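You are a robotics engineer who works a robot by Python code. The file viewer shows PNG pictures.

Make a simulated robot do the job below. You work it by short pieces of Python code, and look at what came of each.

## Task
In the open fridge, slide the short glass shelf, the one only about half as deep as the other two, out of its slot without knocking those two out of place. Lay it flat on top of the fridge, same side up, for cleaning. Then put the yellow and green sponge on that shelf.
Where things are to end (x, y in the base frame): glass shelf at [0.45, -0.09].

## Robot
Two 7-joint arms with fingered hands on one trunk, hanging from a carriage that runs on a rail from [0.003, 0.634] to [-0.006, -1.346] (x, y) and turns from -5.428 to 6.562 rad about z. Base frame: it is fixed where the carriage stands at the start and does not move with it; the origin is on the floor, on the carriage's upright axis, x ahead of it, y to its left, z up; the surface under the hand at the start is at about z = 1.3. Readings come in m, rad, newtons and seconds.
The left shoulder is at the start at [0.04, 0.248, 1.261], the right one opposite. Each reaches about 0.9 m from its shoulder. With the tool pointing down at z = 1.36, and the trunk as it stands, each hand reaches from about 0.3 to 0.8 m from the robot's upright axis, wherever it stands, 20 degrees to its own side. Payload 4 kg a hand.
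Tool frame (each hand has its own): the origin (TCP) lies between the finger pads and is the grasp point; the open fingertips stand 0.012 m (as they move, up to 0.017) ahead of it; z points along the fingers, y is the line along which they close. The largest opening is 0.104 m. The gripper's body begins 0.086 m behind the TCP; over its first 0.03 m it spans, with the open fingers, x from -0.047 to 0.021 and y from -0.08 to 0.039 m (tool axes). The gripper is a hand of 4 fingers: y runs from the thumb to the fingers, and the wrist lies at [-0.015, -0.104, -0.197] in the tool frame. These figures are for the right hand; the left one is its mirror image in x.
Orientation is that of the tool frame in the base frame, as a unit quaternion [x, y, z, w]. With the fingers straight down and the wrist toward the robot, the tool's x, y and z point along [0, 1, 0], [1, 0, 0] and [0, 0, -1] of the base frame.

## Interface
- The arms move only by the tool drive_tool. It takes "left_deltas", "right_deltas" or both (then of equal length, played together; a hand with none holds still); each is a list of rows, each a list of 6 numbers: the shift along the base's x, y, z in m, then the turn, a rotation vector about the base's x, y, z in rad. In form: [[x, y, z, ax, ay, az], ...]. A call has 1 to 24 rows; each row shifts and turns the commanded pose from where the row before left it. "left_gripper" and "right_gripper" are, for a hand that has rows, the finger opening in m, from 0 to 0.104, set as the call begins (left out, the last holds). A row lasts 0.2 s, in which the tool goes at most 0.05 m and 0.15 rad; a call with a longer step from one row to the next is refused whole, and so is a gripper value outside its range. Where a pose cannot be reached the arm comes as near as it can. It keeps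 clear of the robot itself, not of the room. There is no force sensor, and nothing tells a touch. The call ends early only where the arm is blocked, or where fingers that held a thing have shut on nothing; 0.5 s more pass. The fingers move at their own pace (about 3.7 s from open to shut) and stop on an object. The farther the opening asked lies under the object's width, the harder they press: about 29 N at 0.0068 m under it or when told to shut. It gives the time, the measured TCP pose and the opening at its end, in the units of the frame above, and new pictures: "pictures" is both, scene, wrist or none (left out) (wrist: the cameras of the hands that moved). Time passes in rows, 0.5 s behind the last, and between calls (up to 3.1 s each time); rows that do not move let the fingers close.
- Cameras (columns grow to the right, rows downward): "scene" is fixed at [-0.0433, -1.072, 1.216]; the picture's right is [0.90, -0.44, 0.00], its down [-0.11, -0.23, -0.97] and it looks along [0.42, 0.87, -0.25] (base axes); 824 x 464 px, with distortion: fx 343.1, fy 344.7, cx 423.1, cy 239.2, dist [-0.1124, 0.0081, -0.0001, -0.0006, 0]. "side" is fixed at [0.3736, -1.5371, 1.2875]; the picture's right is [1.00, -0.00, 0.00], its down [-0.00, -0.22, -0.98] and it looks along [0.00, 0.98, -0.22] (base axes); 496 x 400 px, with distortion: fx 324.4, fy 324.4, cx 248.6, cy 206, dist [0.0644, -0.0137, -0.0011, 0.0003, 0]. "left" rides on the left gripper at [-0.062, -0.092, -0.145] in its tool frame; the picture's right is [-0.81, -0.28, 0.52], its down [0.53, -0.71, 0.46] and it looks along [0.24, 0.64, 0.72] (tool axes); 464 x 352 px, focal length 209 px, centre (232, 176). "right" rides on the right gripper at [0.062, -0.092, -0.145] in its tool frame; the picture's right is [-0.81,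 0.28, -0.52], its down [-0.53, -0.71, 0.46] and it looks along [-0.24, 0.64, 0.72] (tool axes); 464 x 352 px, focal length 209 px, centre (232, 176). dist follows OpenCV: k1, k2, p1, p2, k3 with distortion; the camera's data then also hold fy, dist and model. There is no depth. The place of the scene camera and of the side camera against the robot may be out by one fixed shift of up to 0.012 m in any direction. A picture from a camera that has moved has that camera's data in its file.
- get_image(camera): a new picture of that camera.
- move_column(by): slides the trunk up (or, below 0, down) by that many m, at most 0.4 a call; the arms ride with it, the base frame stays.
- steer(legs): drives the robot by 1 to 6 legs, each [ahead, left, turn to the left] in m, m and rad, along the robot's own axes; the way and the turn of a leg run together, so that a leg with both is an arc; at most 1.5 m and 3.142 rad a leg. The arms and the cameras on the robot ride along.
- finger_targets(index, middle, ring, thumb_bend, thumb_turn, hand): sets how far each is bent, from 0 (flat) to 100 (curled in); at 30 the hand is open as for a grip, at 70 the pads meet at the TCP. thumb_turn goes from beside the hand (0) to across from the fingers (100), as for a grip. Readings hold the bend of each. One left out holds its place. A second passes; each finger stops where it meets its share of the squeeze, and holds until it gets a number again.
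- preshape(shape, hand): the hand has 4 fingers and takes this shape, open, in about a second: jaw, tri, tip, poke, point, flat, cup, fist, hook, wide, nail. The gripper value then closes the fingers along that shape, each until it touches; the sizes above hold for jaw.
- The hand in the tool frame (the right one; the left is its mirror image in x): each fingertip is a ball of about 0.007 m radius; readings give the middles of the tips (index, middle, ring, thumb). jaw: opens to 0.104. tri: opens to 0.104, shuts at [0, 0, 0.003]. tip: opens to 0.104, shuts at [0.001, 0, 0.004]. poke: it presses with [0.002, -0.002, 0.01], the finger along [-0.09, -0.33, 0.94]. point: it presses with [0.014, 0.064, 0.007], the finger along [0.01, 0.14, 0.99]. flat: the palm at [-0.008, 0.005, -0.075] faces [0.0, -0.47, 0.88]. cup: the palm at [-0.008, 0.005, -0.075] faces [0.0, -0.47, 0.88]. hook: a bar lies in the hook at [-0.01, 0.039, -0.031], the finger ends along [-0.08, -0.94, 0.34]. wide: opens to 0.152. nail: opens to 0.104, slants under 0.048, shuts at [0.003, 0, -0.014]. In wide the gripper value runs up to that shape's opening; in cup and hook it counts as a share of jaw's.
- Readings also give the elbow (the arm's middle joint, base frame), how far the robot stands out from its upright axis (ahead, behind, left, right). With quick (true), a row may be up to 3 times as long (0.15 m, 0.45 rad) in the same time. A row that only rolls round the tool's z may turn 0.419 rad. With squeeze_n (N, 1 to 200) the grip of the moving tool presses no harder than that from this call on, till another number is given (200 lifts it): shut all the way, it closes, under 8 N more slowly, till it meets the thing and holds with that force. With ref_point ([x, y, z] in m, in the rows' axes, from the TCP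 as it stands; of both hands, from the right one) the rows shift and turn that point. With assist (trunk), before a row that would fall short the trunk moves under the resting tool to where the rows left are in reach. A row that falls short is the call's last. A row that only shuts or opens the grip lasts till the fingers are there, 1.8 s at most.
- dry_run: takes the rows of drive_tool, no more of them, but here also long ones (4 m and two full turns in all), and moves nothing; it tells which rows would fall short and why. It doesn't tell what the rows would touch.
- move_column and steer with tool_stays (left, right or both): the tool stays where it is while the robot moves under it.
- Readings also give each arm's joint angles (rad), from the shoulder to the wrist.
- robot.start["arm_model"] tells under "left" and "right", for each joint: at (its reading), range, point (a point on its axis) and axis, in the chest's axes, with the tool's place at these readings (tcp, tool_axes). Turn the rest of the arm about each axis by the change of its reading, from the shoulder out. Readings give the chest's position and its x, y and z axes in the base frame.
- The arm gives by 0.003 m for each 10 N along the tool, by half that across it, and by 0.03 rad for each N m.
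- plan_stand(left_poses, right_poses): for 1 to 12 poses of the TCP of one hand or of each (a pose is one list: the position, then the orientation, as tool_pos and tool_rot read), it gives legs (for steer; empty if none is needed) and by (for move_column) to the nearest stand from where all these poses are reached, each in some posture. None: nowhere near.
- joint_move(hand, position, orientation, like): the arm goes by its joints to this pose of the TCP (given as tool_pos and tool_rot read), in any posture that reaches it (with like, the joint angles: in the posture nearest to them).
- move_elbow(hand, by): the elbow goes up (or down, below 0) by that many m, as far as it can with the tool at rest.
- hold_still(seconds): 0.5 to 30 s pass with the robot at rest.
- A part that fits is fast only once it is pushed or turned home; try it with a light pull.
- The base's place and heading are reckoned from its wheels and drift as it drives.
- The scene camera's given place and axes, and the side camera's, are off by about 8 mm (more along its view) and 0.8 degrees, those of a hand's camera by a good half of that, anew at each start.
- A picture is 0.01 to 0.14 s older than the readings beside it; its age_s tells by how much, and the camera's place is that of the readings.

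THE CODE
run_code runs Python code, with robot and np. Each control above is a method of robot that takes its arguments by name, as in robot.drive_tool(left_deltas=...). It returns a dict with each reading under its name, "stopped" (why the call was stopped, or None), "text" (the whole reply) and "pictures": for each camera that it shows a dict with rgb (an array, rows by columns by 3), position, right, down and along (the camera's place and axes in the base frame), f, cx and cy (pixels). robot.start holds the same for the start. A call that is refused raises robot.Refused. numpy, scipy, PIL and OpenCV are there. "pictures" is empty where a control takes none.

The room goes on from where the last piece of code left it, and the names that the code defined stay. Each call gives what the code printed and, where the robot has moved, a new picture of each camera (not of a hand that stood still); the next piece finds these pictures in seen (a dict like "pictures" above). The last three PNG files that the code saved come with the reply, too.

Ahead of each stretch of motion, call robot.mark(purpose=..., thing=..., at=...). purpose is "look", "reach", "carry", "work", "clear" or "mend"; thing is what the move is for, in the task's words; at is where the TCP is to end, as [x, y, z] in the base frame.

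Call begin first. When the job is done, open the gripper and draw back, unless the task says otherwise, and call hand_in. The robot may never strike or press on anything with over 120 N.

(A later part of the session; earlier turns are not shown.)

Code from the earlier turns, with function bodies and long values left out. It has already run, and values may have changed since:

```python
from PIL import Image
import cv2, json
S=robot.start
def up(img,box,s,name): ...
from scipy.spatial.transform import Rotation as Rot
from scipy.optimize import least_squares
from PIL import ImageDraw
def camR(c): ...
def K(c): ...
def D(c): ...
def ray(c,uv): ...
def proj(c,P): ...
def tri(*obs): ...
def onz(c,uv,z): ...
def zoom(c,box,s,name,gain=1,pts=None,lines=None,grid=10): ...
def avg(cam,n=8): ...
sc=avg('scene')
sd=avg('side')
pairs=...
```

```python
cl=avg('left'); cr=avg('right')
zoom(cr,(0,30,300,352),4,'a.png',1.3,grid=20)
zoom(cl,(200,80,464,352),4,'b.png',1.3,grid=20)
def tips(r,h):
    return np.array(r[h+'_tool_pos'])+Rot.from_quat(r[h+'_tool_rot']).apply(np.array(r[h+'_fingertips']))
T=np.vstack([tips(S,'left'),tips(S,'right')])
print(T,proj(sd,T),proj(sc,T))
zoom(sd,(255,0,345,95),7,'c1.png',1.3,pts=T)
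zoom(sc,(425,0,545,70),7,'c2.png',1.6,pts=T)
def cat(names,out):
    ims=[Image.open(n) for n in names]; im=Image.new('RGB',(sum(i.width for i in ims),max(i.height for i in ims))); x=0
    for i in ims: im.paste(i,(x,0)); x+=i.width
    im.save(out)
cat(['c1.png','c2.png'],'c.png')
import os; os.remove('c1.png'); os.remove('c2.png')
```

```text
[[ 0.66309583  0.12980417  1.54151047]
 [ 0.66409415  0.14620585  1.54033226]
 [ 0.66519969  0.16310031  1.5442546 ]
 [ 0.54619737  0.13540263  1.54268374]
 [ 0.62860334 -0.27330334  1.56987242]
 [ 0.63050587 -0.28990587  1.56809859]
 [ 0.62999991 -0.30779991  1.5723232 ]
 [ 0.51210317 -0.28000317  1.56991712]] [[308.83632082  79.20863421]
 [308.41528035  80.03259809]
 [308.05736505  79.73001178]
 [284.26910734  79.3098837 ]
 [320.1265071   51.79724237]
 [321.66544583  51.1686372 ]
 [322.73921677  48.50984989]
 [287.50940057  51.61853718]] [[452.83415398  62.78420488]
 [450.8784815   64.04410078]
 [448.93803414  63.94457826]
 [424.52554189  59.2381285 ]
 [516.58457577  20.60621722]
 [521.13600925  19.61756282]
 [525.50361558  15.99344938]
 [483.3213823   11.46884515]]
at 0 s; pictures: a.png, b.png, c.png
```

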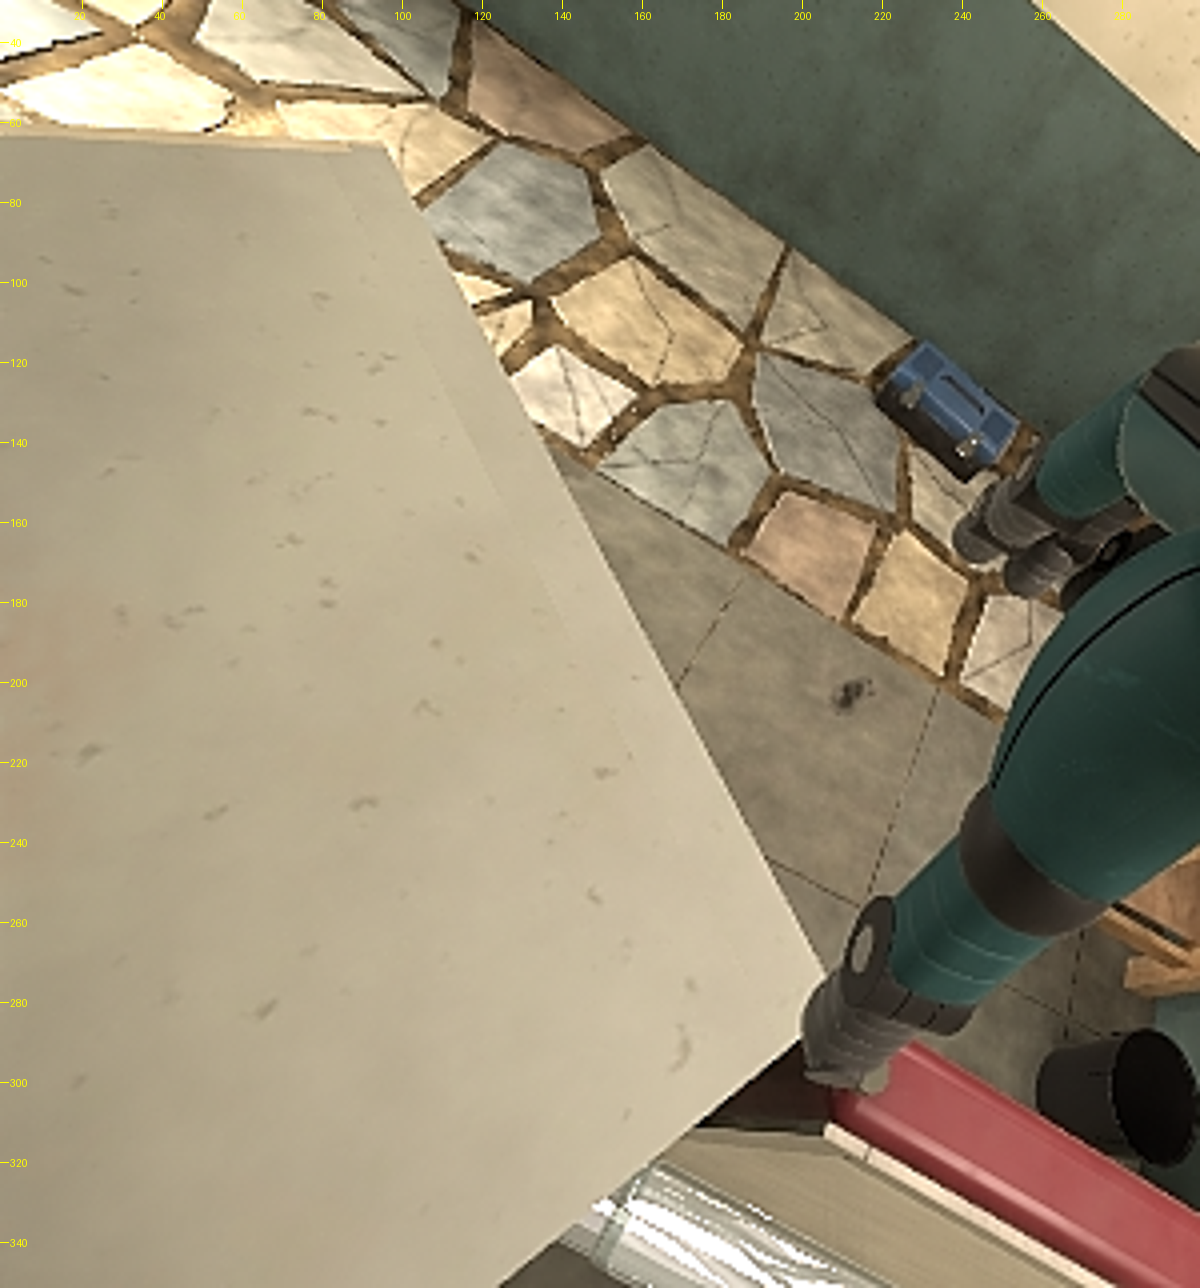

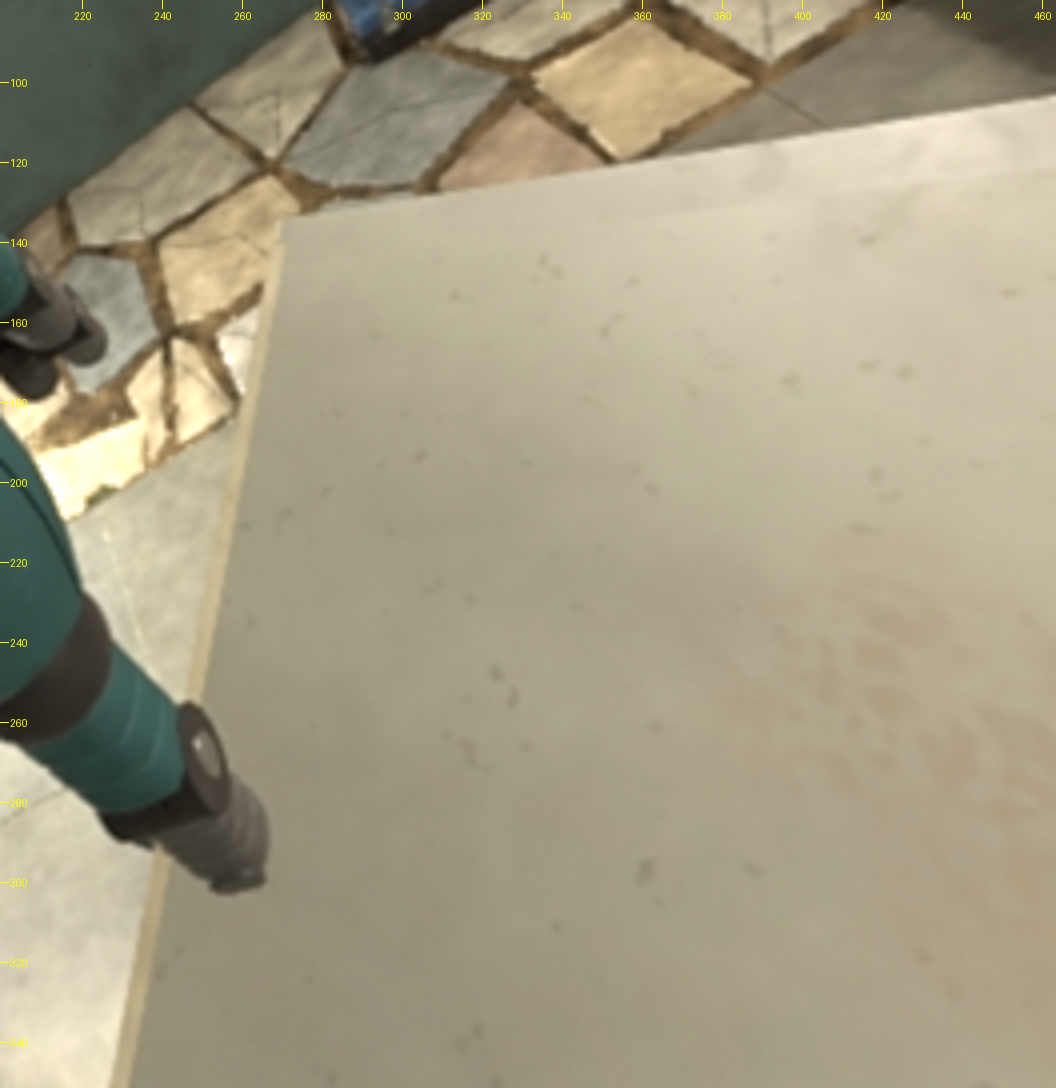

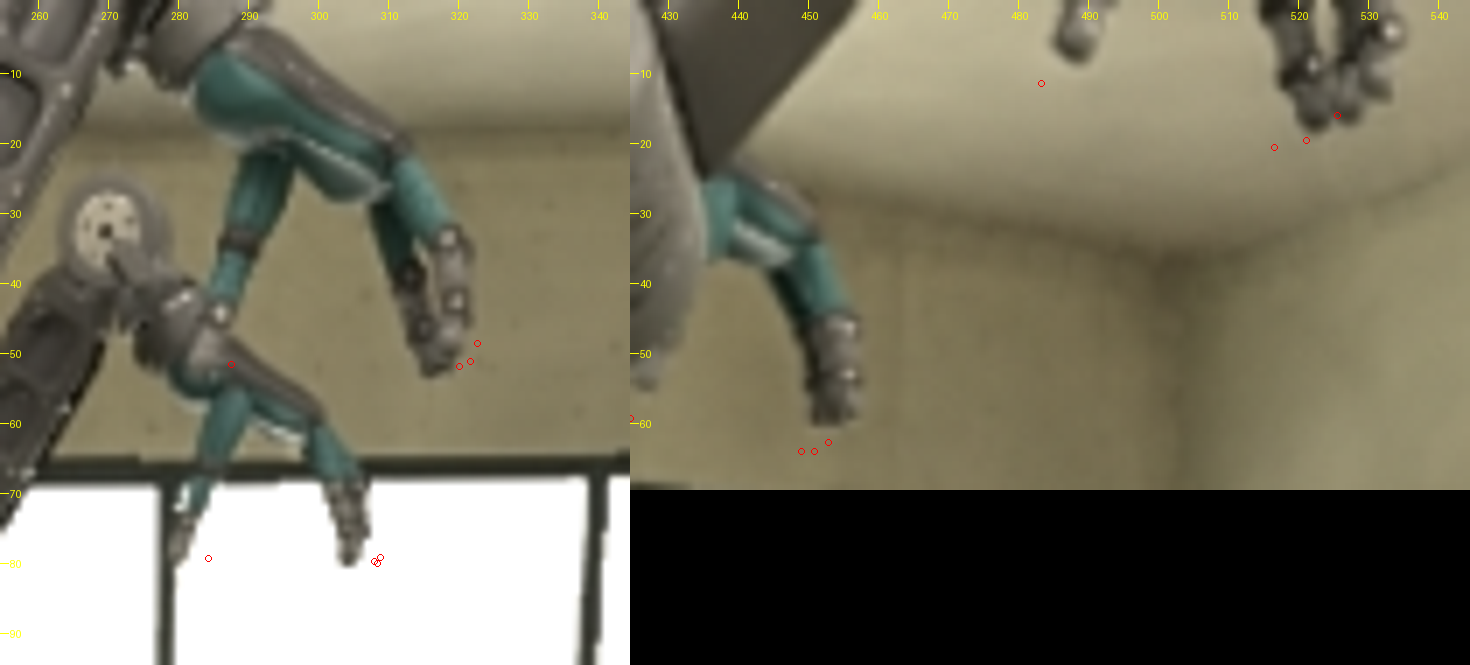

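```python
def adj(c,p):
    c=dict(c); R=Rot.from_rotvec(p[3:6])
    c['position']=np.array(c['position'])+p[:3]
    for k in('right','down','along'): c[k]=R.apply(c[k])
    return c
def adjc(c,p):  # correction in camera axes
    M=camR(c).T
    return adj(c,np.r_[M@p[:3],M@p[3:]])
init=dict(ox=.34,oy=-.25,yaw=-.62,Wo=.28,Wi=.24,Dp=.5,H=1.3,zt=1.25,z1=.82,z2=.61,z3=.36,wf=.1,wb=.45,w3f=.04,w3b=.24,Ws=.238,wfl=.05,zfb=1.03,zft=1.245,Wf=.236,
 su=0.,sw=.3,sa=.8,sl=.045,sb=.028,sh=.03)
names=list(init)
def F2B(m,p):
    p=np.asarray(p,float); return Rot.from_euler('z',m['yaw']).apply(p)+[m['ox'],m['oy'],0]
def B2F(m,p):
    return Rot.from_euler('z',-m['yaw']).apply(np.asarray(p,float)-[m['ox'],m['oy'],0])
def spc(m,a,b,h):
    c,s=np.cos(m['sa']),np.sin(m['sa']); x,y=a*m['sl'],b*m['sb']
    return [m['su']+c*x-s*y,m['sw']+s*x+c*y,m['z2']+.002+h*m['sh']]
def E(m,s): return np.array(eval(s,{'sp':lambda a,b,h:spc(m,a,b,h)},m),float)
PT=[('sc','-Ws,wf,z1',(352.5,273.3)),('sd','-Ws,wf,z1',(212.5,235.3)),('sc','-Ws,wb,z1',(383.5,242.5)),('sd','-Ws,wb,z1',(255.3,218.7)),
('sc','-Ws,wf,z2',(356.5,333.2)),('sd','-Ws,wf,z2',(213,277)),('sc','-Ws,wb,z2',(385,289.5)),('sd','-Ws,wb,z2',(255.3,254.2)),
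('sc','Ws,wf,z1',(502.7,284.6)),('sc','Ws,wb,z1',(496.8,249)),('sc','Ws,wb,z2',(493.3,297.8)),
('sc','-Ws,w3f,z3',(351,402)),('sd','-Ws,w3f,z3',(204,326.3)),('sc','-Ws,w3b,z3',(371,367.7)),('sd','-Ws,w3b,z3',(231,309)),('sc','Ws,w3f,z3',(491.5,420)),('sc','Ws,w3b,z3',(490.3,381.3)),
('sc','-Wi,0,zt',(333,131)),('sd','-Wi,0,zt',(193.7,142.5)),('sc','Wi,0,zt',(519.5,131.3)),('sd','-Wo,0,H',(187,131)),('sd','Wo,Dp,H',(355,130.8)),
('sc','-Wf,wfl,zft',(344,133.5)),('sc','Wf,wfl,zft',(514.3,134.5)),('sc','-Wf,wfl,zfb',(347,205.5)),('sc','Wf,wfl,zfb',(509,212.2)),('sd','-Wf,wfl,zft',(205.7,143)),('sd','-Wf,wfl,zfb',(207.3,189.6)),
('cr','Wo,Dp,H',(95.3,65.3)),('cl','Wo,Dp,H',(268,133.8)),
('sc','sp(-1,1,1)',(405.5,300.3)),('sd','sp(-1,1,1)',(259.5,262)),('sc','sp(1,-1,1)',(432.7,299.1)),('sd','sp(1,-1,1)',(279.7,264.3)),('sc','sp(1,1,1)',(422.7,294.2)),('sd','sp(1,1,1)',(275.3,260.3)),('sc','sp(-1,-1,0)',(415,312.5)),('sd','sp(-1,-1,0)',(263.5,272)),('sc','sp(1,-1,0)',(432.7,306)),('sd','sp(1,-1,0)',(279.7,269.8))]
LN=[('cr','Wo,0,H','Wo,Dp,H',[(205,272),(168.7,200),(137,140.5)]),('cr','-Wo,0,H','Wo,0,H',[(124,351),(199,289.3)]),('cr','-Wo,Dp,H','Wo,Dp,H',[(10,60.3)]),
('cl','Wo,0,H','Wo,Dp,H',[(463,103),(356,120)]),('cl','-Wo,Dp,H','Wo,Dp,H',[(226.5,351),(246.5,250)]),
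('sc','-Wo,0,H','Wo,0,H',[(350,112.3),(440,111.5)]),('sd','-Wo,0,H','Wo,0,H',[(225,131),(270,130.5)]),
('sc','-Ws,w3f,z3','Ws,w3f,z3',[(360,403),(400,408.7),(440,414),(477,418.7)]),('sd','-Ws,w3f,z3','Ws,w3f,z3',[(212,330),(240,342),(264,352.3)]),
('sc','-Ws,wf,z2','Ws,wf,z2',[(375,335),(399,337.7),(448,342.6),(476,345.2)]),('sd','-Ws,wf,z2','Ws,wf,z2',[(222,279.7),(239,285.2),(256,290.7)]),
('sc','-Ws,wf,z1','Ws,wf,z1',[(376,275.5),(438,280),(478,282.8)]),('sd','-Ws,wf,z1','Ws,wf,z1',[(235,240),(257,245),(285,251.4)]),
('sc','-Wi,0,0','-Wi,0,1',[(342.3,325),(349.3,418),(336,235)]),('sd','-Wi,0,0','-Wi,0,1',[(198.6,272),(201.8,368)]),
('sc','-Wo,0,0','-Wo,0,1',[(321.3,145),(325.5,235),(340,412)]),('sd','-Wo,0,0','-Wo,0,1',[(193,272),(196.7,368)]),
('sc','-Ws,w3b,z3','Ws,w3b,z3',[(400,371),(424,374),(460,378)]),('sd','-Ws,w3b,z3','Ws,w3b,z3',[(260,319.5)])]
FX=[('sc',T[3],(426.8,53.5)),('sc',T[1],(453.3,58.5)),('sc',T[4],(522.2,15.8)),('sc',T[5],(526.7,15)),('sc',T[6],(531.3,11.8)),('sc',T[7],(488.2,6.2)),
('sd',T[3],(279.8,78.5)),('sd',T[1],(304.2,79)),('sd',T[4],(316.2,51.3)),('sd',T[5],(317.6,50.8))]
CAMS={'sc':(sc,0),'sd':(sd,1),'cl':(cl,2),'cr':(cr,3)}
def unpack(x):
    m=dict(zip(names,x[24:])); C={k:adjc(c,x[6*i:6*i+6]) for k,(c,i) in CAMS.items()}; return m,C
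def res(x):
    m,C=unpack(x); r=[]
    for k,s,uv in PT: r+=list((proj(C[k],F2B(m,E(m,s)))[0]-uv)/.6)
    for k,a,b,us in LN:
        A,B=F2B(m,E(m,a)),F2B(m,E(m,b)); n=np.cross(A-C[k]['position'],B-C[k]['position']); n/=np.linalg.norm(n)
        for uv in us: r.append(n@ray(C[k],uv)[1]*C[k]['f']/.5)
    for k,P,uv in FX: r+=list((proj(C[k],P)[0]-uv)/.7)
    for i in range(4):
        s=1 if i<2 else .55
        r+=list(x[6*i:6*i+3]/(np.array([.008,.008,.011]) if i<2 else .003))+list(x[6*i+3:6*i+6]/(.01*s))
    return np.array(r)
def fit(x0):
    global X,m,C
    o=least_squares(res,x0,loss='soft_l1',f_scale=2); X=o.x; m,C=unpack(X)
    sg=np.sqrt(np.diag(np.linalg.pinv(o.jac.T@o.jac)))
    print('rms',np.sqrt(np.mean(o.fun**2)),'max',np.abs(o.fun).max(),np.abs(o.fun).argmax()); print(X[:24].reshape(4,6).round(4))
    print({k:(round(float(m[k]),4),round(float(s),4)) for k,s in zip(names,sg[24:])})
np.set_printoptions(suppress=True,precision=4,linewidth=160)
fit(np.r_[np.zeros(24),list(init.values())])
zoom(sd,(240,250,380,400),7,'a.png',1.4)
zoom(sc,(220,0,380,400),3,'b.png',1.6,grid=20)
zoom(sd,(80,0,340,200),4,'c.png',1.6,grid=20)
```

```text
rms 0.6022875107975658 max 2.246796050257179 26
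[[-0.0037  0.0009  0.0103 -0.009   0.0016 -0.0136]
 [ 0.0006 -0.0023  0.0014 -0.0018  0.0098  0.0056]
 [ 0.0005  0.0012  0.0001 -0.0022  0.004   0.0079]
 [-0.0012  0.0011  0.     -0.0038 -0.0007  0.0017]]
{'ox': (0.353, 0.0018), 'oy': (-0.231, 0.0029), 'yaw': (-0.6082, 0.0034), 'Wo': (0.2815, 0.002), 'Wi': (0.247, 0.0018), 'Dp': (0.5595, 0.0038), 'H': (1.3, 0.0016), 'zt': (1.2532, 0.002), 'z1': (0.8042, 0.0042), 'z2': (0.5826, 0.0056), 'z3': (0.347, 0.0076), 'wf': (0.1021, 0.0036), 'wb': (0.4887, 0.0057), 'w3f': (0.0265, 0.0045), 'w3b': (0.2335, 0.0056), 'Ws': (0.2429, 0.0018), 'wfl': (0.074, 0.0041), 'zfb': (1.0356, 0.003), 'zft': (1.2486, 0.002), 'Wf': (0.2418, 0.002), 'su': (-0.0602, 0.0016), 'sw': (0.3467, 0.0049), 'sa': (0.8797, 0.0277), 'sl': (0.046, 0.0012), 'sb': (0.031, 0.0016), 'sh': (0.0303, 0.002)}
at 0 s; pictures: a.png, b.png, c.png
```

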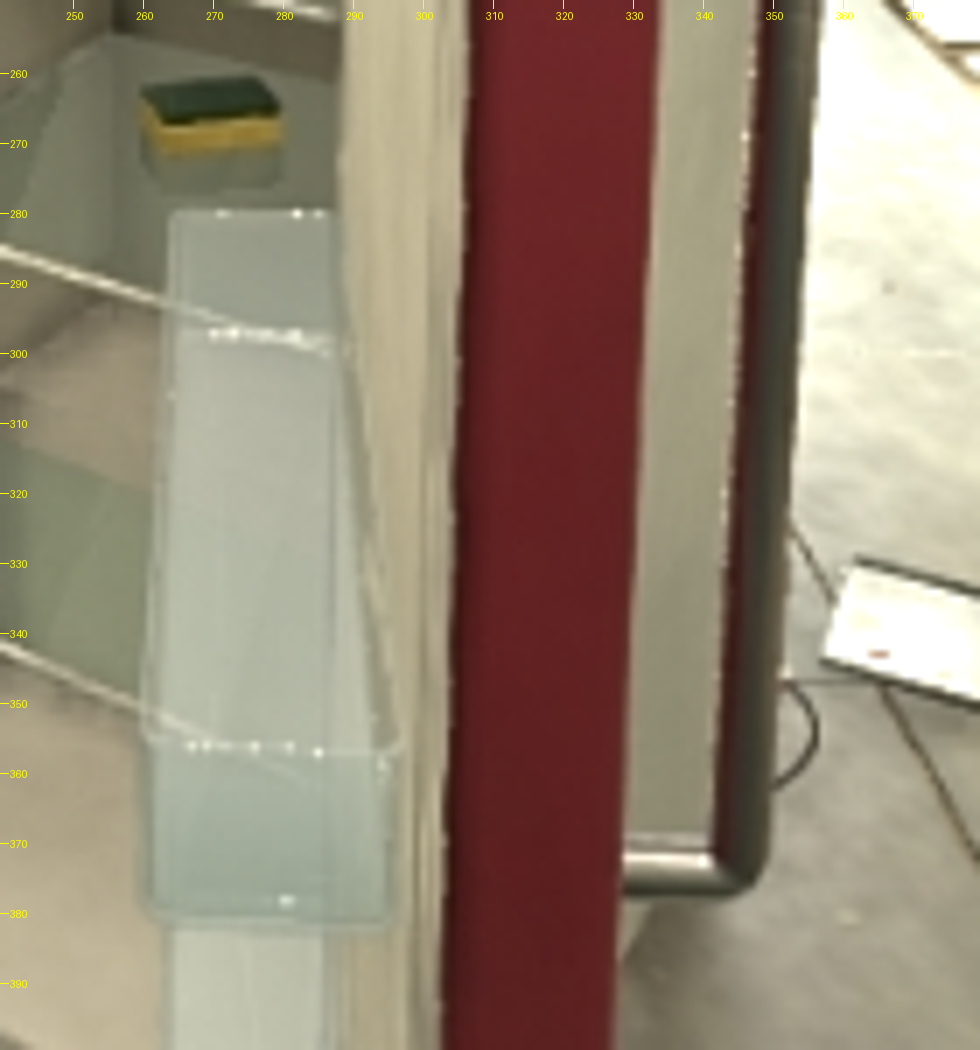

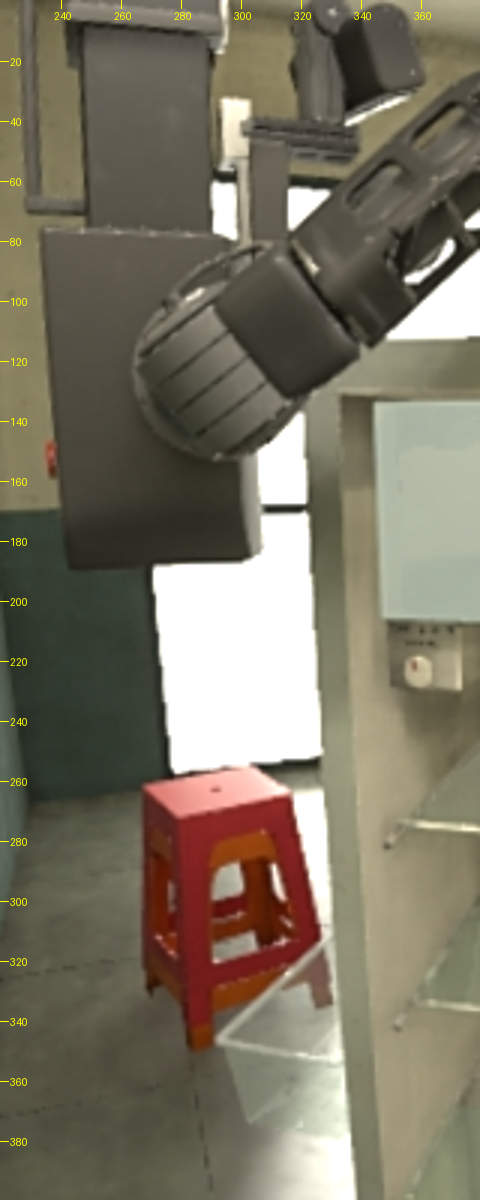

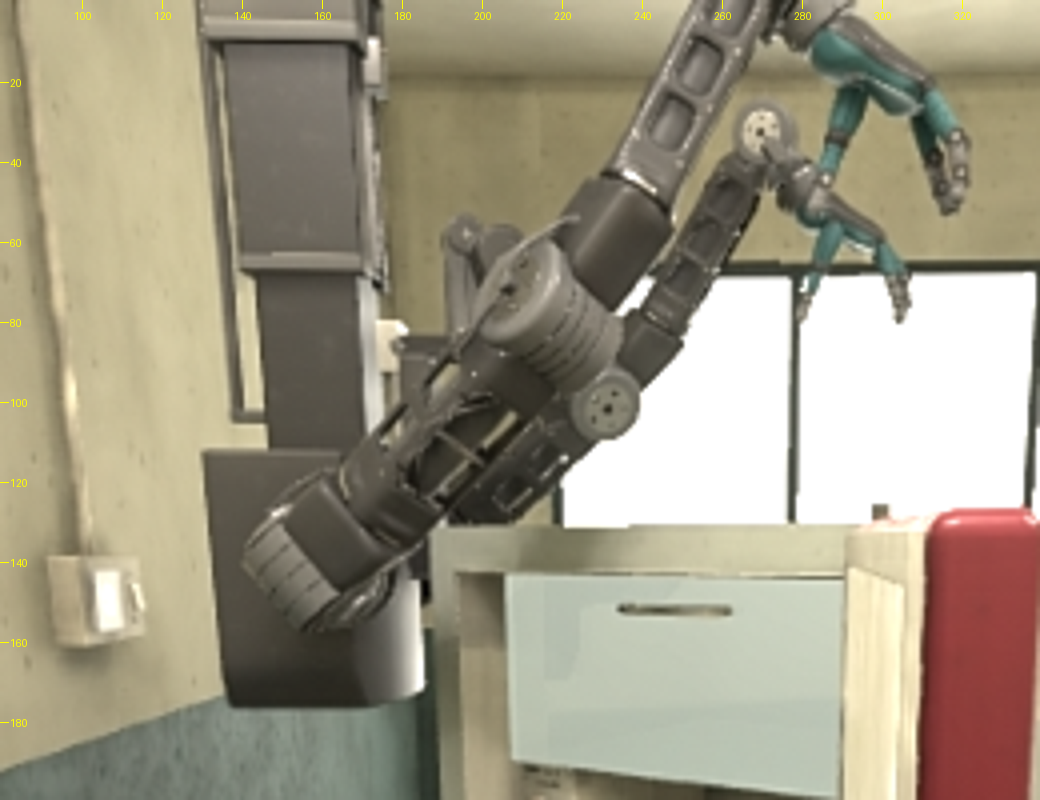

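```python
A,B=C['sc'],C['sd']
for k,(a,b) in {'binNearIn':((496.8,329),(263.8,279.7)),'binNearDoor':((524.5,323.3),(287.3,279.7)),'binFarIn':((636,450.5),(259.5,355.5)),'binFarDoor':((668.5,432),(296.5,356.5)),'binNearInBot':((495,354),(263.5,297.5)),
 'doorTopEndIn':((815,96),(310.5,132)),'switch':((156,138),(113,138)),'thermoBR':((373.3,229.7),(223.3,206.3)),'trunkBackTop':((233,75),(130,112)),'trunkBackBot':((242,189),(136.5,176))}.items():
    p,e=tri((A,a),(B,b)); print(k,p,e,B2F(m,p))
# lower bin: same xy as upper
def onxy(c,uv,xy):
    o,d=ray(c,uv); t=(np.array(xy[:2])-o[:2])@d[:2]/(d[:2]@d[:2]); return o+t*d
p,_=tri((A,(496.8,329)),(B,(263.8,279.7))); print('lower bin top',onxy(A,(486.3,431),p))
p,_=tri((A,(524.5,323.3)),(B,(287.3,279.7))); print('lower bin top',onxy(A,(512,423.5),p))
print('wall',onz(A,(229,266),0),onz(A,(192,463),0),onz(A,(213,350),0),onz(B,(82,398),0),onz(B,(185,232),0))
print('crisper',onz(A,(303,374),0),'stool',onz(A,(286,349),0))
def onu(c,uv,u):
    o,d=ray(c,uv); o2=B2F(m,o); d2=B2F(m,o+d)-o2; return o2+d2*(u-o2[0])/d2[0]
for k,c,uv in [('floorFL',B,(202.5,375)),('floor step',B,(238,343)),('step top',B,(238,305)),('step back',B,(254,292)),('rib3F',B,(209.5,324.5)),('rib3F',A,(355.5,398.5)),('rib3B',B,(238.5,304)),('rib3B',A,(377,359)),('rib2',A,(352,342.3)),('rib2',B,(209.5,282)),('rib1',A,(348.5,281.3))]:
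    print(k,onu(c,uv,-m['Wi']+(.005 if 'rib' in k else 0)))
print('corners',F2B(m,[[-m['Wo'],0,1.3],[m['Wo'],0,1.3],[m['Wo'],m['Dp'],1.3],[-m['Wo'],m['Dp'],1.3]]))
print('goal in F',B2F(m,[.45,-.09,1.3]),'sponge',F2B(m,spc(m,0,0,.5)),'shelf c',F2B(m,[0,.13,.347]))
print('door top',onz(C['cr'],(207,311),1.3),onz(C['cr'],(275,351),1.3),onz(C['cr'],(299,332),1.3))
zoom(B,(185,290,275,400),9,'a.png',1.5)
zoom(A,(335,350,520,464),6,'b.png',1.7)
```

```text
binNearIn [ 0.4378 -0.4846  0.7935] [0.0013, 0.0013] [ 0.2145 -0.1597  0.7935]
binNearDoor [ 0.5183 -0.492   0.7948] [0.0003, 0.0003] [ 0.2848 -0.1198  0.7948]
binFarIn [ 0.4055 -0.8758  0.7928] [0.0012, 0.0012] [ 0.4115 -0.4992  0.7928]
binFarDoor [ 0.4889 -0.8808  0.7918] [0.0002, 0.0002] [ 0.4828 -0.4556  0.7918]
binNearInBot [ 0.4367 -0.488   0.7271] [0.0004, 0.0004] [ 0.2156 -0.1631  0.7271]
doorTopEndIn [ 0.4873 -0.9592  1.2928] [0.0014, 0.0014] [ 0.5263 -0.5209  1.2928]
switch [-0.4081  0.4683  1.2584] [0.0036, 0.0036] [-1.0242  0.139   1.2584]
thermoBR [ 0.2718 -0.0563  0.9589] [0.0007, 0.0007] [-0.1664  0.0969  0.9589]
trunkBackTop [-0.086  -0.1604  1.3724] [0.0, 0.0] [-0.4006 -0.1929  1.3724]
trunkBackBot [-0.0872 -0.1456  1.1133] [0.0002, 0.0002] [-0.41   -0.1815  1.1133]
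lower bin top [ 0.4375 -0.4843  0.4785]
lower bin top [ 0.5195 -0.4932  0.4766]
wall [-0.4485  2.783   0.    ] [-0.4606  0.2006  0.    ] [-0.4435  1.0951  0.    ] [-0.4414 -0.1121  0.    ] [-0.4381  2.6701  0.    ]
crisper [0.0584 0.6501 0.    ] stool [-0.0075  0.9447  0.    ]
floorFL [-0.247   0.004   0.0893]
floor step [-0.247   0.3099  0.0891]
step top [-0.247   0.3137  0.329 ]
step back [-0.247   0.481   0.3376]
rib3F [-0.242   0.0612  0.3417]
rib3F [-0.242   0.0578  0.3373]
rib3B [-0.242   0.3118  0.3377]
rib3B [-0.242   0.3336  0.3201]
rib2 [-0.242   0.0597  0.5715]
rib2 [-0.242   0.0701  0.5697]
rib1 [-0.242   0.0594  0.7942]
corners [[ 0.122  -0.0701  1.3   ]
 [ 0.584  -0.3918  1.3   ]
 [ 0.9037  0.0674  1.3   ]
 [ 0.4417  0.389   1.3   ]]
goal in F [-0.0009  0.1711  1.3   ] sponge [0.5017 0.088  0.5997] shelf c [ 0.4273 -0.1243  0.347 ]
door top [ 0.5348 -0.4045  1.3   ] [ 0.5195 -0.5709  1.3   ] [ 0.5684 -0.631   1.3   ]
at 0 s; pictures: a.png, b.png
```

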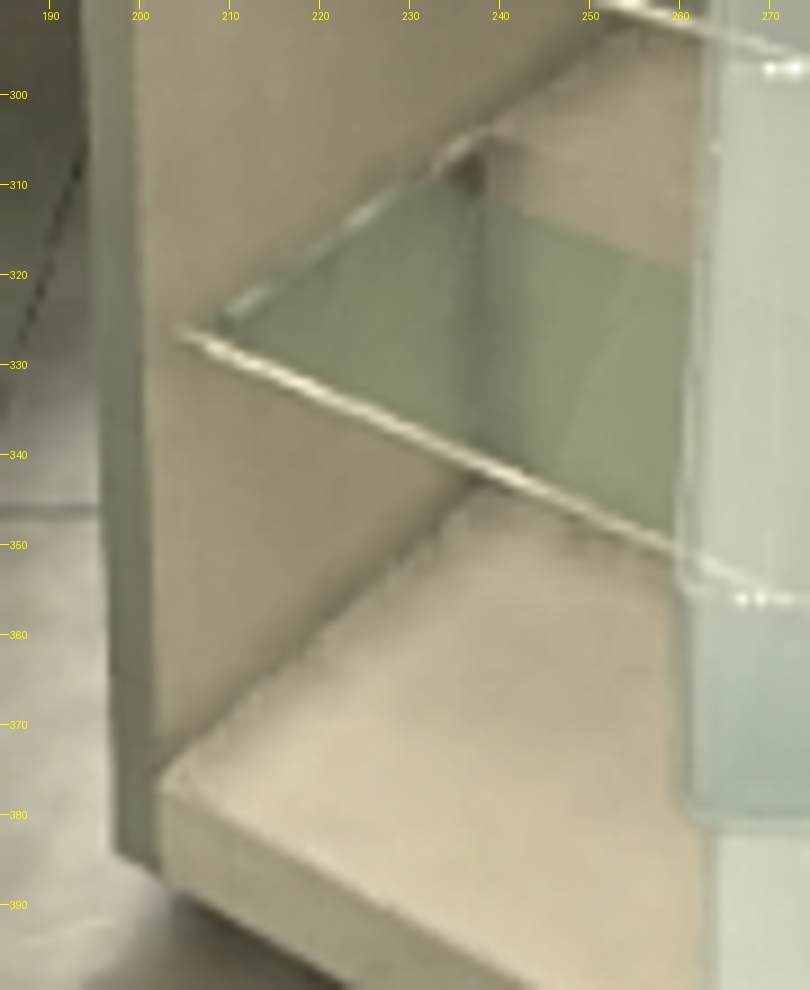

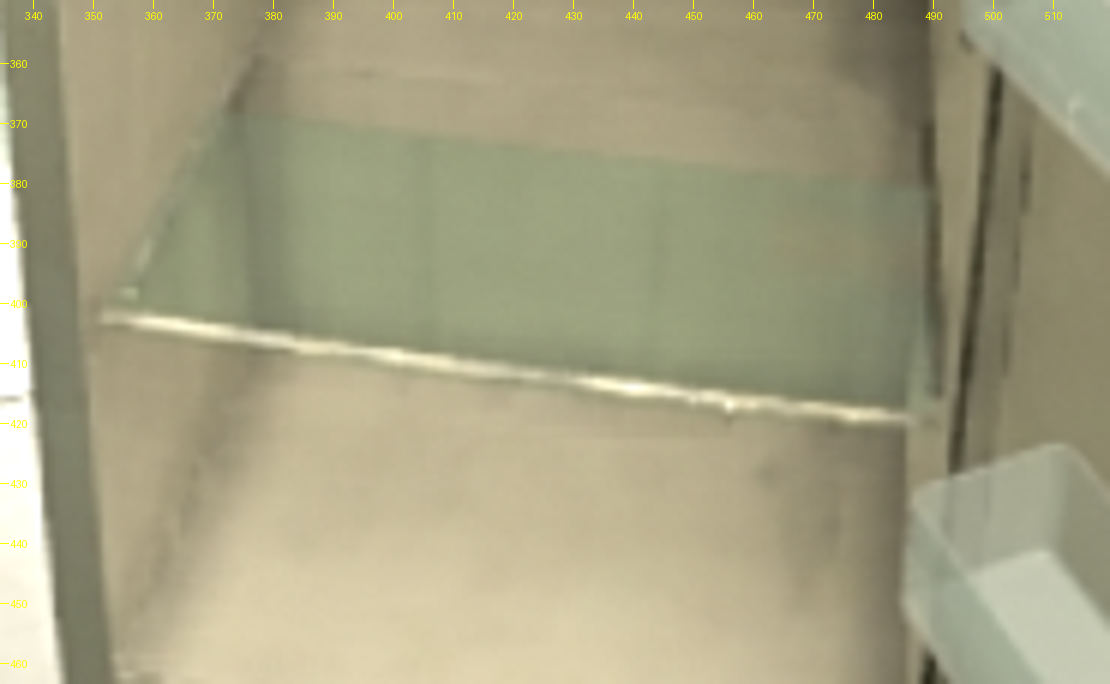

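```python
AM=S['arm_model']
def fk(h,q):
    a=AM[h]; R=np.eye(3); t=np.zeros(3); pts=[]; axs=[]
    for i in range(7):
        p=np.array(a['point'][i]); ax=np.array(a['axis'][i]); ax=ax/np.linalg.norm(ax)
        pts.append(R@p+t); axs.append(R@ax)
        Ri=cv2.Rodrigues(ax*(q[i]-a['at'][i]))[0]
        t=t+R@(p-Ri@p); R=R@Ri
    return R@np.array(a['tcp'])+t, R@np.array(a['tool_axes']).T, np.array(pts), np.array(axs)
for h in('left','right'):
    p,R,P,Ax=fk(h,np.zeros(7)); print(h,p,'\n',R,'\n',P,'\n',Ax)
r=robot.dry_run(left_deltas=[[-.1,0,-.1,0,0,0],[0,0,-.3,0,0,0]]); print(r)
def Rtray(pitch=0,yaw=0):  # thumb on top; pitch>0 = fingers pointing down; yaw>0 = to the left
    R0=np.array([[1,0,0],[0,0,-1],[0,1,0]],float).T
    return Rot.from_euler('z',m['yaw']+yaw)*Rot.from_euler('x',-pitch)*Rot.from_matrix(R0)
print(Rtray().as_matrix())
L=[list(F2B(m,[-.14,w,.347]))+list(Rtray().as_quat()) for w in(.08,-.19)]
Rr=[list(F2B(m,[.12,w,.347]))+list(Rtray().as_quat()) for w in(.08,-.19)]
print(robot.plan_stand(left_poses=L,right_poses=Rr))
```

```text
left [ 0.0047  0.2332 -0.8964] 
 [[-0.0002  0.7987 -0.6018]
 [ 1.      0.0001 -0.0001]
 [-0.     -0.6018 -0.7987]] 
 [[ 0.04    0.1765  0.    ]
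 [ 0.04    0.2483  0.    ]
 [ 0.04    0.2482 -0.0973]
 [ 0.0708  0.2482 -0.3245]
 [ 0.04    0.2483 -0.437 ]
 [ 0.04    0.2483 -0.676 ]
 [ 0.04    0.2483 -0.731 ]] 
 [[ 0.     -1.      0.    ]
 [ 1.      0.      0.0001]
 [-0.0001 -0.0001  1.    ]
 [-0.     -1.     -0.    ]
 [ 0.0001 -0.      1.    ]
 [ 0.     -1.      0.    ]
 [-0.      0.      1.    ]]
right [ 0.0047 -0.2332 -0.8964] 
 [[-0.      0.7986 -0.6018]
 [ 1.      0.0001  0.0001]
 [ 0.0001 -0.6018 -0.7986]] 
 [[ 0.04   -0.1765  0.    ]
 [ 0.04   -0.2483  0.    ]
 [ 0.04   -0.2483 -0.0973]
 [ 0.0708 -0.2482 -0.3244]
 [ 0.0401 -0.2482 -0.4369]
 [ 0.0401 -0.2482 -0.676 ]
 [ 0.04   -0.2482 -0.7311]] 
 [[ 0.     -1.      0.    ]
 [-1.      0.     -0.    ]
 [ 0.0001  0.0001 -1.    ]
 [-0.     -1.     -0.0002]
 [-0.      0.0001 -1.    ]
 [-0.0001 -1.     -0.0001]
 [-0.      0.0001 -1.    ]]
{'stopped': None, 'text': 'every row is in reach\nleft fingertips at the last pose, as now bent (base frame): [[0.562, 0.129, 1.141], [0.563, 0.146, 1.14], [0.564, 0.163, 1.144], [0.445, 0.135, 1.143]]', 'every row is in reach': '', 'left fingertips at the last pose, as now bent (base frame)': [[0.562, 0.129, 1.141], [0.563, 0.146, 1.14], [0.564, 0.163, 1.144], [0.445, 0.135, 1.143]], 'pictures': {}}
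[[ 0.8207  0.      0.5714]
 [-0.5714  0.      0.8207]
 [ 0.     -1.      0.    ]]
{'stopped': None, 'text': 'legs: [[-0.0018, -0.3797, 0.0], [0.0, 0.0, 0.262]]\nby: -0.3', 'legs': [[-0.0018, -0.3797, 0.0], [0.0, 0.0, 0.262]], 'by': -0.3, 'pictures': {}}
at 0 s; pictures: scene, side
```

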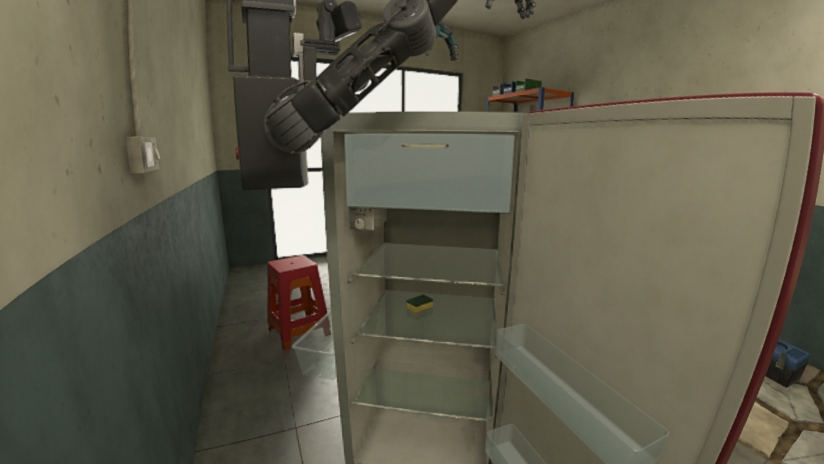

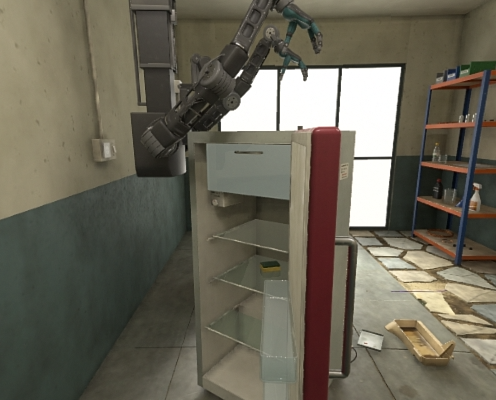

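```python
LIM=np.array(AM['left']['range'])
def rv(R): return cv2.Rodrigues(np.ascontiguousarray(R))[0].ravel()
def jac(h,q):
    p,R,P,Ax=fk(h,q); return p,R,np.vstack([np.cross(Ax,p-P).T,Ax.T])
def ik(h,q,pt,Rt,it=60,qref=None,k=0.):
    q=np.array(q,float)
    for i in range(it):
        p,R,J=jac(h,q); e=np.r_[pt-p,rv(Rt@R.T)*.3]; J=J.copy(); J[3:]*=.3
        if np.linalg.norm(e)<1e-5 and qref is None: break
        Jp=J.T@np.linalg.inv(J@J.T+1e-5*np.eye(6)); dq=Jp@e
        if qref is not None and i<it-8: dq+=(np.eye(7)-Jp@J)@(np.array(qref)-q)*k
        dq*=min(1,.2/np.abs(dq).max()); q=np.clip(q+dq,LIM[:,0],LIM[:,1])
    p,R,J=jac(h,q); return q,np.linalg.norm(np.r_[pt-p,rv(Rt@R.T)*.3])
def Rz(a): return Rot.from_euler('z',a).as_matrix()
def stand(y,hd,z): return np.array([0.0045*y,y,z]),Rz(hd)
def toC(st,p,R): return st[1].T@(p-st[0]),st[1].T@R
def mkboxes():
    Bx={}; RF=Rz(m['yaw'])
    def fb(n,lo,hi): lo,hi=np.array(lo),np.array(hi); Bx[n]=(F2B(m,(lo+hi)/2),RF,(hi-lo)/2)
    Wo,Wi,Dp=m['Wo'],m['Wi'],m['Dp']
    fb('lwall',[-Wo,0,0],[-Wi,Dp,m['H']]);fb('rwall',[Wi,0,0],[Wo,Dp,m['H']]);fb('top',[-Wo,0,1.253],[Wo,Dp,m['H']]);fb('bot',[-Wo,0,0],[Wo,Dp,.09]);fb('back',[-Wo,.49,0],[Wo,Dp,1.29])
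    fb('freezer',[-Wi,.05,1.035],[Wi,.5,1.26]);fb('thermo',[-Wi,.08,.955],[-.165,.25,1.04])
    fb('s1',[-Wi,m['wf'],m['z1']-.003],[Wi,.49,m['z1']+.002]);fb('s2',[-Wi,m['wf'],m['z2']-.003],[Wi,.49,m['z2']+.002])
    F0=dict(ox=.353,oy=-.231,yaw=-.6082); RD=Rz(-.083+m['yaw']+.6082); o=F2B(m,B2F(F0,[.4378,-.4846,0]))
    def db(n,lo,hi): lo,hi=np.array(lo),np.array(hi); Bx[n]=(o+RD@(lo+hi)/2,RD,(hi-lo)/2)
    db('bin1',[0,-.395,.725],[.09,0,.795]);db('bin2',[0,-.395,.41],[.09,0,.48]);db('bin3',[0,-.395,.09],[.09,0,.2]);db('door',[.085,-.48,.05],[.16,.085,1.31])
    Bx['wall']=(np.array([-.94,0,1.]),np.eye(3),np.array([.5,3,2]))
    return Bx
BX=mkboxes()
def spheres(h,q,st):
    p,R,P,Ax=fk(h,q); s=1 if h=='right' else -1; L=[];r=[];n=[]
    for t in np.linspace(0,1,6): L.append(P[1]+t*(P[3]-P[1])); r.append(.085 if t==0 else .06); n.append('upper' if t<1 else 'elbow')
    for t in np.linspace(0,1,7): L.append(P[4]+t*(P[5]-P[4])); r.append(.05-.012*t); n.append('fore' if t<1 else 'wrist')
    for nm,x,rr in [('hand',[-.015,-.07,-.153],.035),('hand',[-.015,-.03,-.11],.035),('palm',[-.012,.015,-.09],.03),('cam',[.062,-.095,-.15],.03),('kn',[0,.05,-.05],.015),('kn',[-.03,.05,-.05],.015),('tip',[.006,.059,.003],.008),('tip',[-.028,.06,0],.008),('thumb',[0,-.06,.002],.008),('thumb',[0,-.048,-.045],.013)]:
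        L.append(p+R@(np.array(x)*[s,1,1])); r.append(rr); n.append(nm)
    return np.array(L)@st[1].T+st[0],np.array(r),n
def sdf(L,b):
    d=np.abs((L-b[0])@b[1])-b[2]; return np.linalg.norm(np.maximum(d,0),axis=1)+np.minimum(d.max(1),0)
def clear(h,q,st,top=2,skip=()):
    L,r,n=spheres(h,q,st); o=[]
    for k,b in BX.items():
        d=sdf(L,b)-r
        for i in range(len(n)):
            if (k,n[i]) in skip: d[i]=9
        o.append((round(float(d.min()),3),k,n[d.argmin()]))
    return sorted(o)[:top]
G={'left':(-.14,np.radians(8)),'right':(.11,np.radians(-15))}
for y in(-.62,-.67):
  print('y',y)
  for h in G:
    q=np.array([.5,.1,-.5,.6,-1.4,-.5,-1.4]); first=True
    for nm,du,w,z,cz,pit in [('pre',0,-.06,.347,.885,0),('grasp',0,.08,.347,.885,0),('pull',0,-.05,.347,.885,-.1),('out',0,-.19,.347,.885,-.15),('left',-.06,-.2,.36,.885,-.15),('up',-.06,-.2,.6,.885,-.15),('place',0,-.025,1.305,1.635,-.05)]:
        st=stand(y,m['yaw']+np.pi/2,cz)
        pt,Rt=toC(st,F2B(m,[G[h][0]+du,w,z]),Rtray(pit,G[h][1]).as_matrix())
        q,e=ik(h,q,pt,Rt)
        print(h,nm,q.round(2),round(e,4),clear(h,q,st))
```

```text
y -0.62
left pre [-0.24 -0.07 -0.53  1.5  -1.05 -0.74 -1.96] 0.0 [(0.108, 'lwall', 'tip'), (0.171, 'wall', 'upper')]
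left grasp [ 0.16 -0.16 -0.44  1.09 -0.93 -0.66 -2.  ] 0.0 [(0.072, 'lwall', 'cam'), (0.166, 's2', 'thumb')]
left pull [-0.21 -0.07 -0.54  1.41 -1.25 -0.69 -1.76] 0.0 [(0.1, 'lwall', 'tip'), (0.171, 'wall', 'upper')]
left out [-0.51  0.04 -0.67  1.57 -1.57 -0.79 -1.46] 0.0 [(0.123, 'wall', 'elbow'), (0.197, 'lwall', 'tip')]
left left [-0.6   0.17 -0.6   1.73 -1.5  -0.74 -1.48] 0.0 [(0.074, 'wall', 'elbow'), (0.185, 'lwall', 'tip')]
left up [-0.82  0.14 -0.7   2.49 -1.17 -0.92 -2.26] 0.0 [(0.048, 'wall', 'elbow'), (0.185, 'lwall', 'tip')]
left place [-0.26 -0.2  -0.53  2.01 -0.83 -1.03 -2.54] 0.0 [(0.012, 'top', 'tip'), (0.06, 'freezer', 'tip')]
right pre [-0.29  0.06 -0.41  1.62 -0.93 -0.73 -1.97] 0.0 [(0.073, 'bin2', 'cam'), (0.122, 'door', 'tip')]
right grasp [ 0.11 -0.02 -0.37  1.22 -0.81 -0.68 -2.03] 0.0 [(0.085, 'bin2', 'cam'), (0.09, 'door', 'cam')]
right pull [-0.27  0.04 -0.41  1.53 -1.14 -0.67 -1.78] 0.0 [(0.074, 'bin2', 'cam'), (0.119, 'door', 'tip')]
right out [-0.6   0.12 -0.48  1.7  -1.52 -0.72 -1.43] 0.0 [(0.105, 'bin2', 'thumb'), (0.124, 'bin3', 'tip')]
right left [-0.6   0.03 -0.57  1.67 -1.59 -0.8  -1.46] 0.0 [(0.128, 'bin1', 'upper'), (0.165, 'bin2', 'thumb')]
right up [-0.88 -0.06 -0.73  2.41 -1.36 -0.89 -2.21] 0.0 [(0.128, 'bin1', 'upper'), (0.162, 'bin2', 'tip')]
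right place [-0.33 -0.22 -0.3   2.14 -0.71 -0.96 -2.67] 0.0 [(0.009, 'top', 'tip'), (0.057, 'freezer', 'tip')]
y -0.67
left pre [-0.15 -0.04 -0.48  1.46 -0.94 -0.7  -2.03] 0.0 [(0.108, 'lwall', 'tip'), (0.171, 'wall', 'upper')]
left grasp [ 0.27 -0.13 -0.41  0.97 -0.86 -0.61 -2.02] 0.0 [(0.072, 'lwall', 'cam'), (0.166, 's2', 'thumb')]
left pull [-0.13 -0.05 -0.48  1.37 -1.15 -0.64 -1.83] 0.0 [(0.1, 'lwall', 'tip'), (0.171, 'wall', 'upper')]
left out [-0.46  0.05 -0.58  1.58 -1.48 -0.71 -1.54] 0.0 [(0.128, 'wall', 'elbow'), (0.197, 'lwall', 'tip')]
left left [-0.55  0.17 -0.51  1.73 -1.39 -0.65 -1.57] 0.0 [(0.081, 'wall', 'elbow'), (0.185, 'lwall', 'tip')]
left up [-0.68  0.18 -0.58  2.49 -0.94 -0.97 -2.35] 0.0 [(0.057, 'wall', 'elbow'), (0.185, 'lwall', 'tip')]
left place [-0.11 -0.1  -0.48  1.96 -0.68 -1.08 -2.53] 0.0 [(0.012, 'top', 'tip'), (0.06, 'freezer', 'tip')]
right pre [-0.17 -0.02 -0.42  1.49 -0.94 -0.74 -1.98] 0.0 [(0.073, 'bin2', 'cam'), (0.122, 'door', 'tip')]
right grasp [ 0.26 -0.1  -0.35  1.   -0.88 -0.66 -1.97] 0.0 [(0.085, 'bin2', 'cam'), (0.09, 'door', 'cam')]
right pull [-0.14 -0.03 -0.43  1.4  -1.14 -0.69 -1.79] 0.0 [(0.074, 'bin2', 'cam'), (0.119, 'door', 'tip')]
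right out [-0.48  0.07 -0.52  1.62 -1.45 -0.75 -1.51] 0.0 [(0.105, 'bin2', 'thumb'), (0.124, 'bin1', 'upper')]
right left [-0.47 -0.03 -0.6   1.58 -1.52 -0.83 -1.52] 0.0 [(0.124, 'bin1', 'upper'), (0.165, 'bin2', 'thumb')]
right up [-0.7  -0.14 -0.74  2.3  -1.3  -0.97 -2.29] 0.0 [(0.124, 'bin1', 'upper'), (0.162, 'bin2', 'tip')]
right place [-0.2  -0.28 -0.31  1.99 -0.76 -0.97 -2.65] 0.0 [(0.009, 'top', 'tip'), (0.057, 'freezer', 'tip')]
at 0 s; pictures: none, as the robot has not moved
```

```python
def show(r):
    global last; last=r
    print('stopped',r['stopped'],'t',r['time'],'base',r['robot x, y, heading'],'chest',r['chest position'],r['trunk travel left (down, up)'])
    for h in('left','right'):
        print(h,'F',B2F(m,r[h+'_tool_pos']),'w',r[h+'_gripper_width'],r[h+'_bend'],'q',r[h+'_joint angles'],'elb',r[h+'_elbow'])
def stof(r): 
    return np.array(r['chest position']),Rz(r['robot x, y, heading'][2])
robot.mark(purpose='reach',thing='short glass shelf',at=list(map(float,F2B(m,[.11,.08,.347]))))
r=robot.move_column(by=.15); show(r)
r=robot.steer(legs=[[-0.0035,-.663,0],[0,0,float(m['yaw']+np.pi/2)]]); show(r); print(r['text'])
```

```text
stopped None t 2.5 base [-0.0004, 0.0032, 0.001] chest [0.0003, -0.0005, 1.4112] [-0.533, 0.23]
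left F [-0.0033  0.4435  1.6943] w 0.1035 [30.0, 30.0, 30.0, 30.0, 97.0] q [2.178, -0.005, -0.625, 0.469, 0.668, -1.911, 0.29] elb [0.2903, 0.2273, 1.6142]
right F [0.2079 0.0852 1.7209] w 0.1037 [30.0, 30.0, 30.0, 30.0, 97.0] q [2.227, 0.293, -0.792, 0.59, 0.887, -1.983, 0.152] elb [0.2794, -0.3242, 1.6207]
stopped None t 8.7 base [-0.0049, -0.6619, 0.96] chest [-0.0031, -0.6621, 1.4113] [-0.533, 0.23]
left F [-0.1801  0.0464  1.6947] w 0.1035 [30.0, 30.0, 30.0, 30.0, 97.0] q [2.18, -0.007, -0.625, 0.468, 0.668, -1.911, 0.29] elb [-0.0252, -0.2941, 1.6164]
right F [0.2333 0.0149 1.7204] w 0.1037 [30.0, 30.0, 30.0, 30.0, 97.0] q [2.227, 0.293, -0.794, 0.59, 0.887, -1.983, 0.152] elb [0.4195, -0.6159, 1.6214]
time: 8.7
left_tool_pos: [0.2317, -0.09, 1.6947]
left_tool_rot: [0.299, 0.954, 0.001, -0.001]
left_gripper_width: 0.1035
left_shape: jaw
left_bend: [30.0, 30.0, 30.0, 30.0, 97.0]
left_fingertips: [[-0.0053, 0.058, 0.0029], [0.0111, 0.059, 0.0041], [0.028, 0.0601, 0.0002], [0.0003, -0.0589, 0.0019]]
left_joint angles: [2.18, -0.007, -0.625, 0.468, 0.668, -1.911, 0.29]
left_elbow: [-0.0252, -0.2941, 1.6164]
right_tool_pos: [0.553, -0.352, 1.7204]
right_tool_rot: [0.3, 0.954, 0.0, -0.001]
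right_gripper_width: 0.1037
right_shape: jaw
right_bend: [30.0, 30.0, 30.0, 30.0, 97.0]
right_fingertips: [[0.0064, 0.0576, 0.0024], [-0.0102, 0.0595, 0.0042], [-0.0281, 0.059, 0.0], [-0.0003, -0.0589, 0.0022]]
right_joint angles: [2.227, 0.293, -0.794, 0.59, 0.887, -1.983, 0.152]
right_elbow: [0.4195, -0.6159, 1.6214]
trunk travel left (down, up): [-0.533, 0.23]
robot x, y, heading: [-0.0049, -0.6619, 0.96]
stands out: [0.68, 0.094, 0.316, 0.395]
chest position: [-0.0031, -0.6621, 1.4113]
chest axes: [[0.5714, 0.8207, 0.0], [-0.8207, 0.5714, -0.0001], [0.0, 0.0001, 1.0]]
at 9 s; pictures: scene, right, left, side
```

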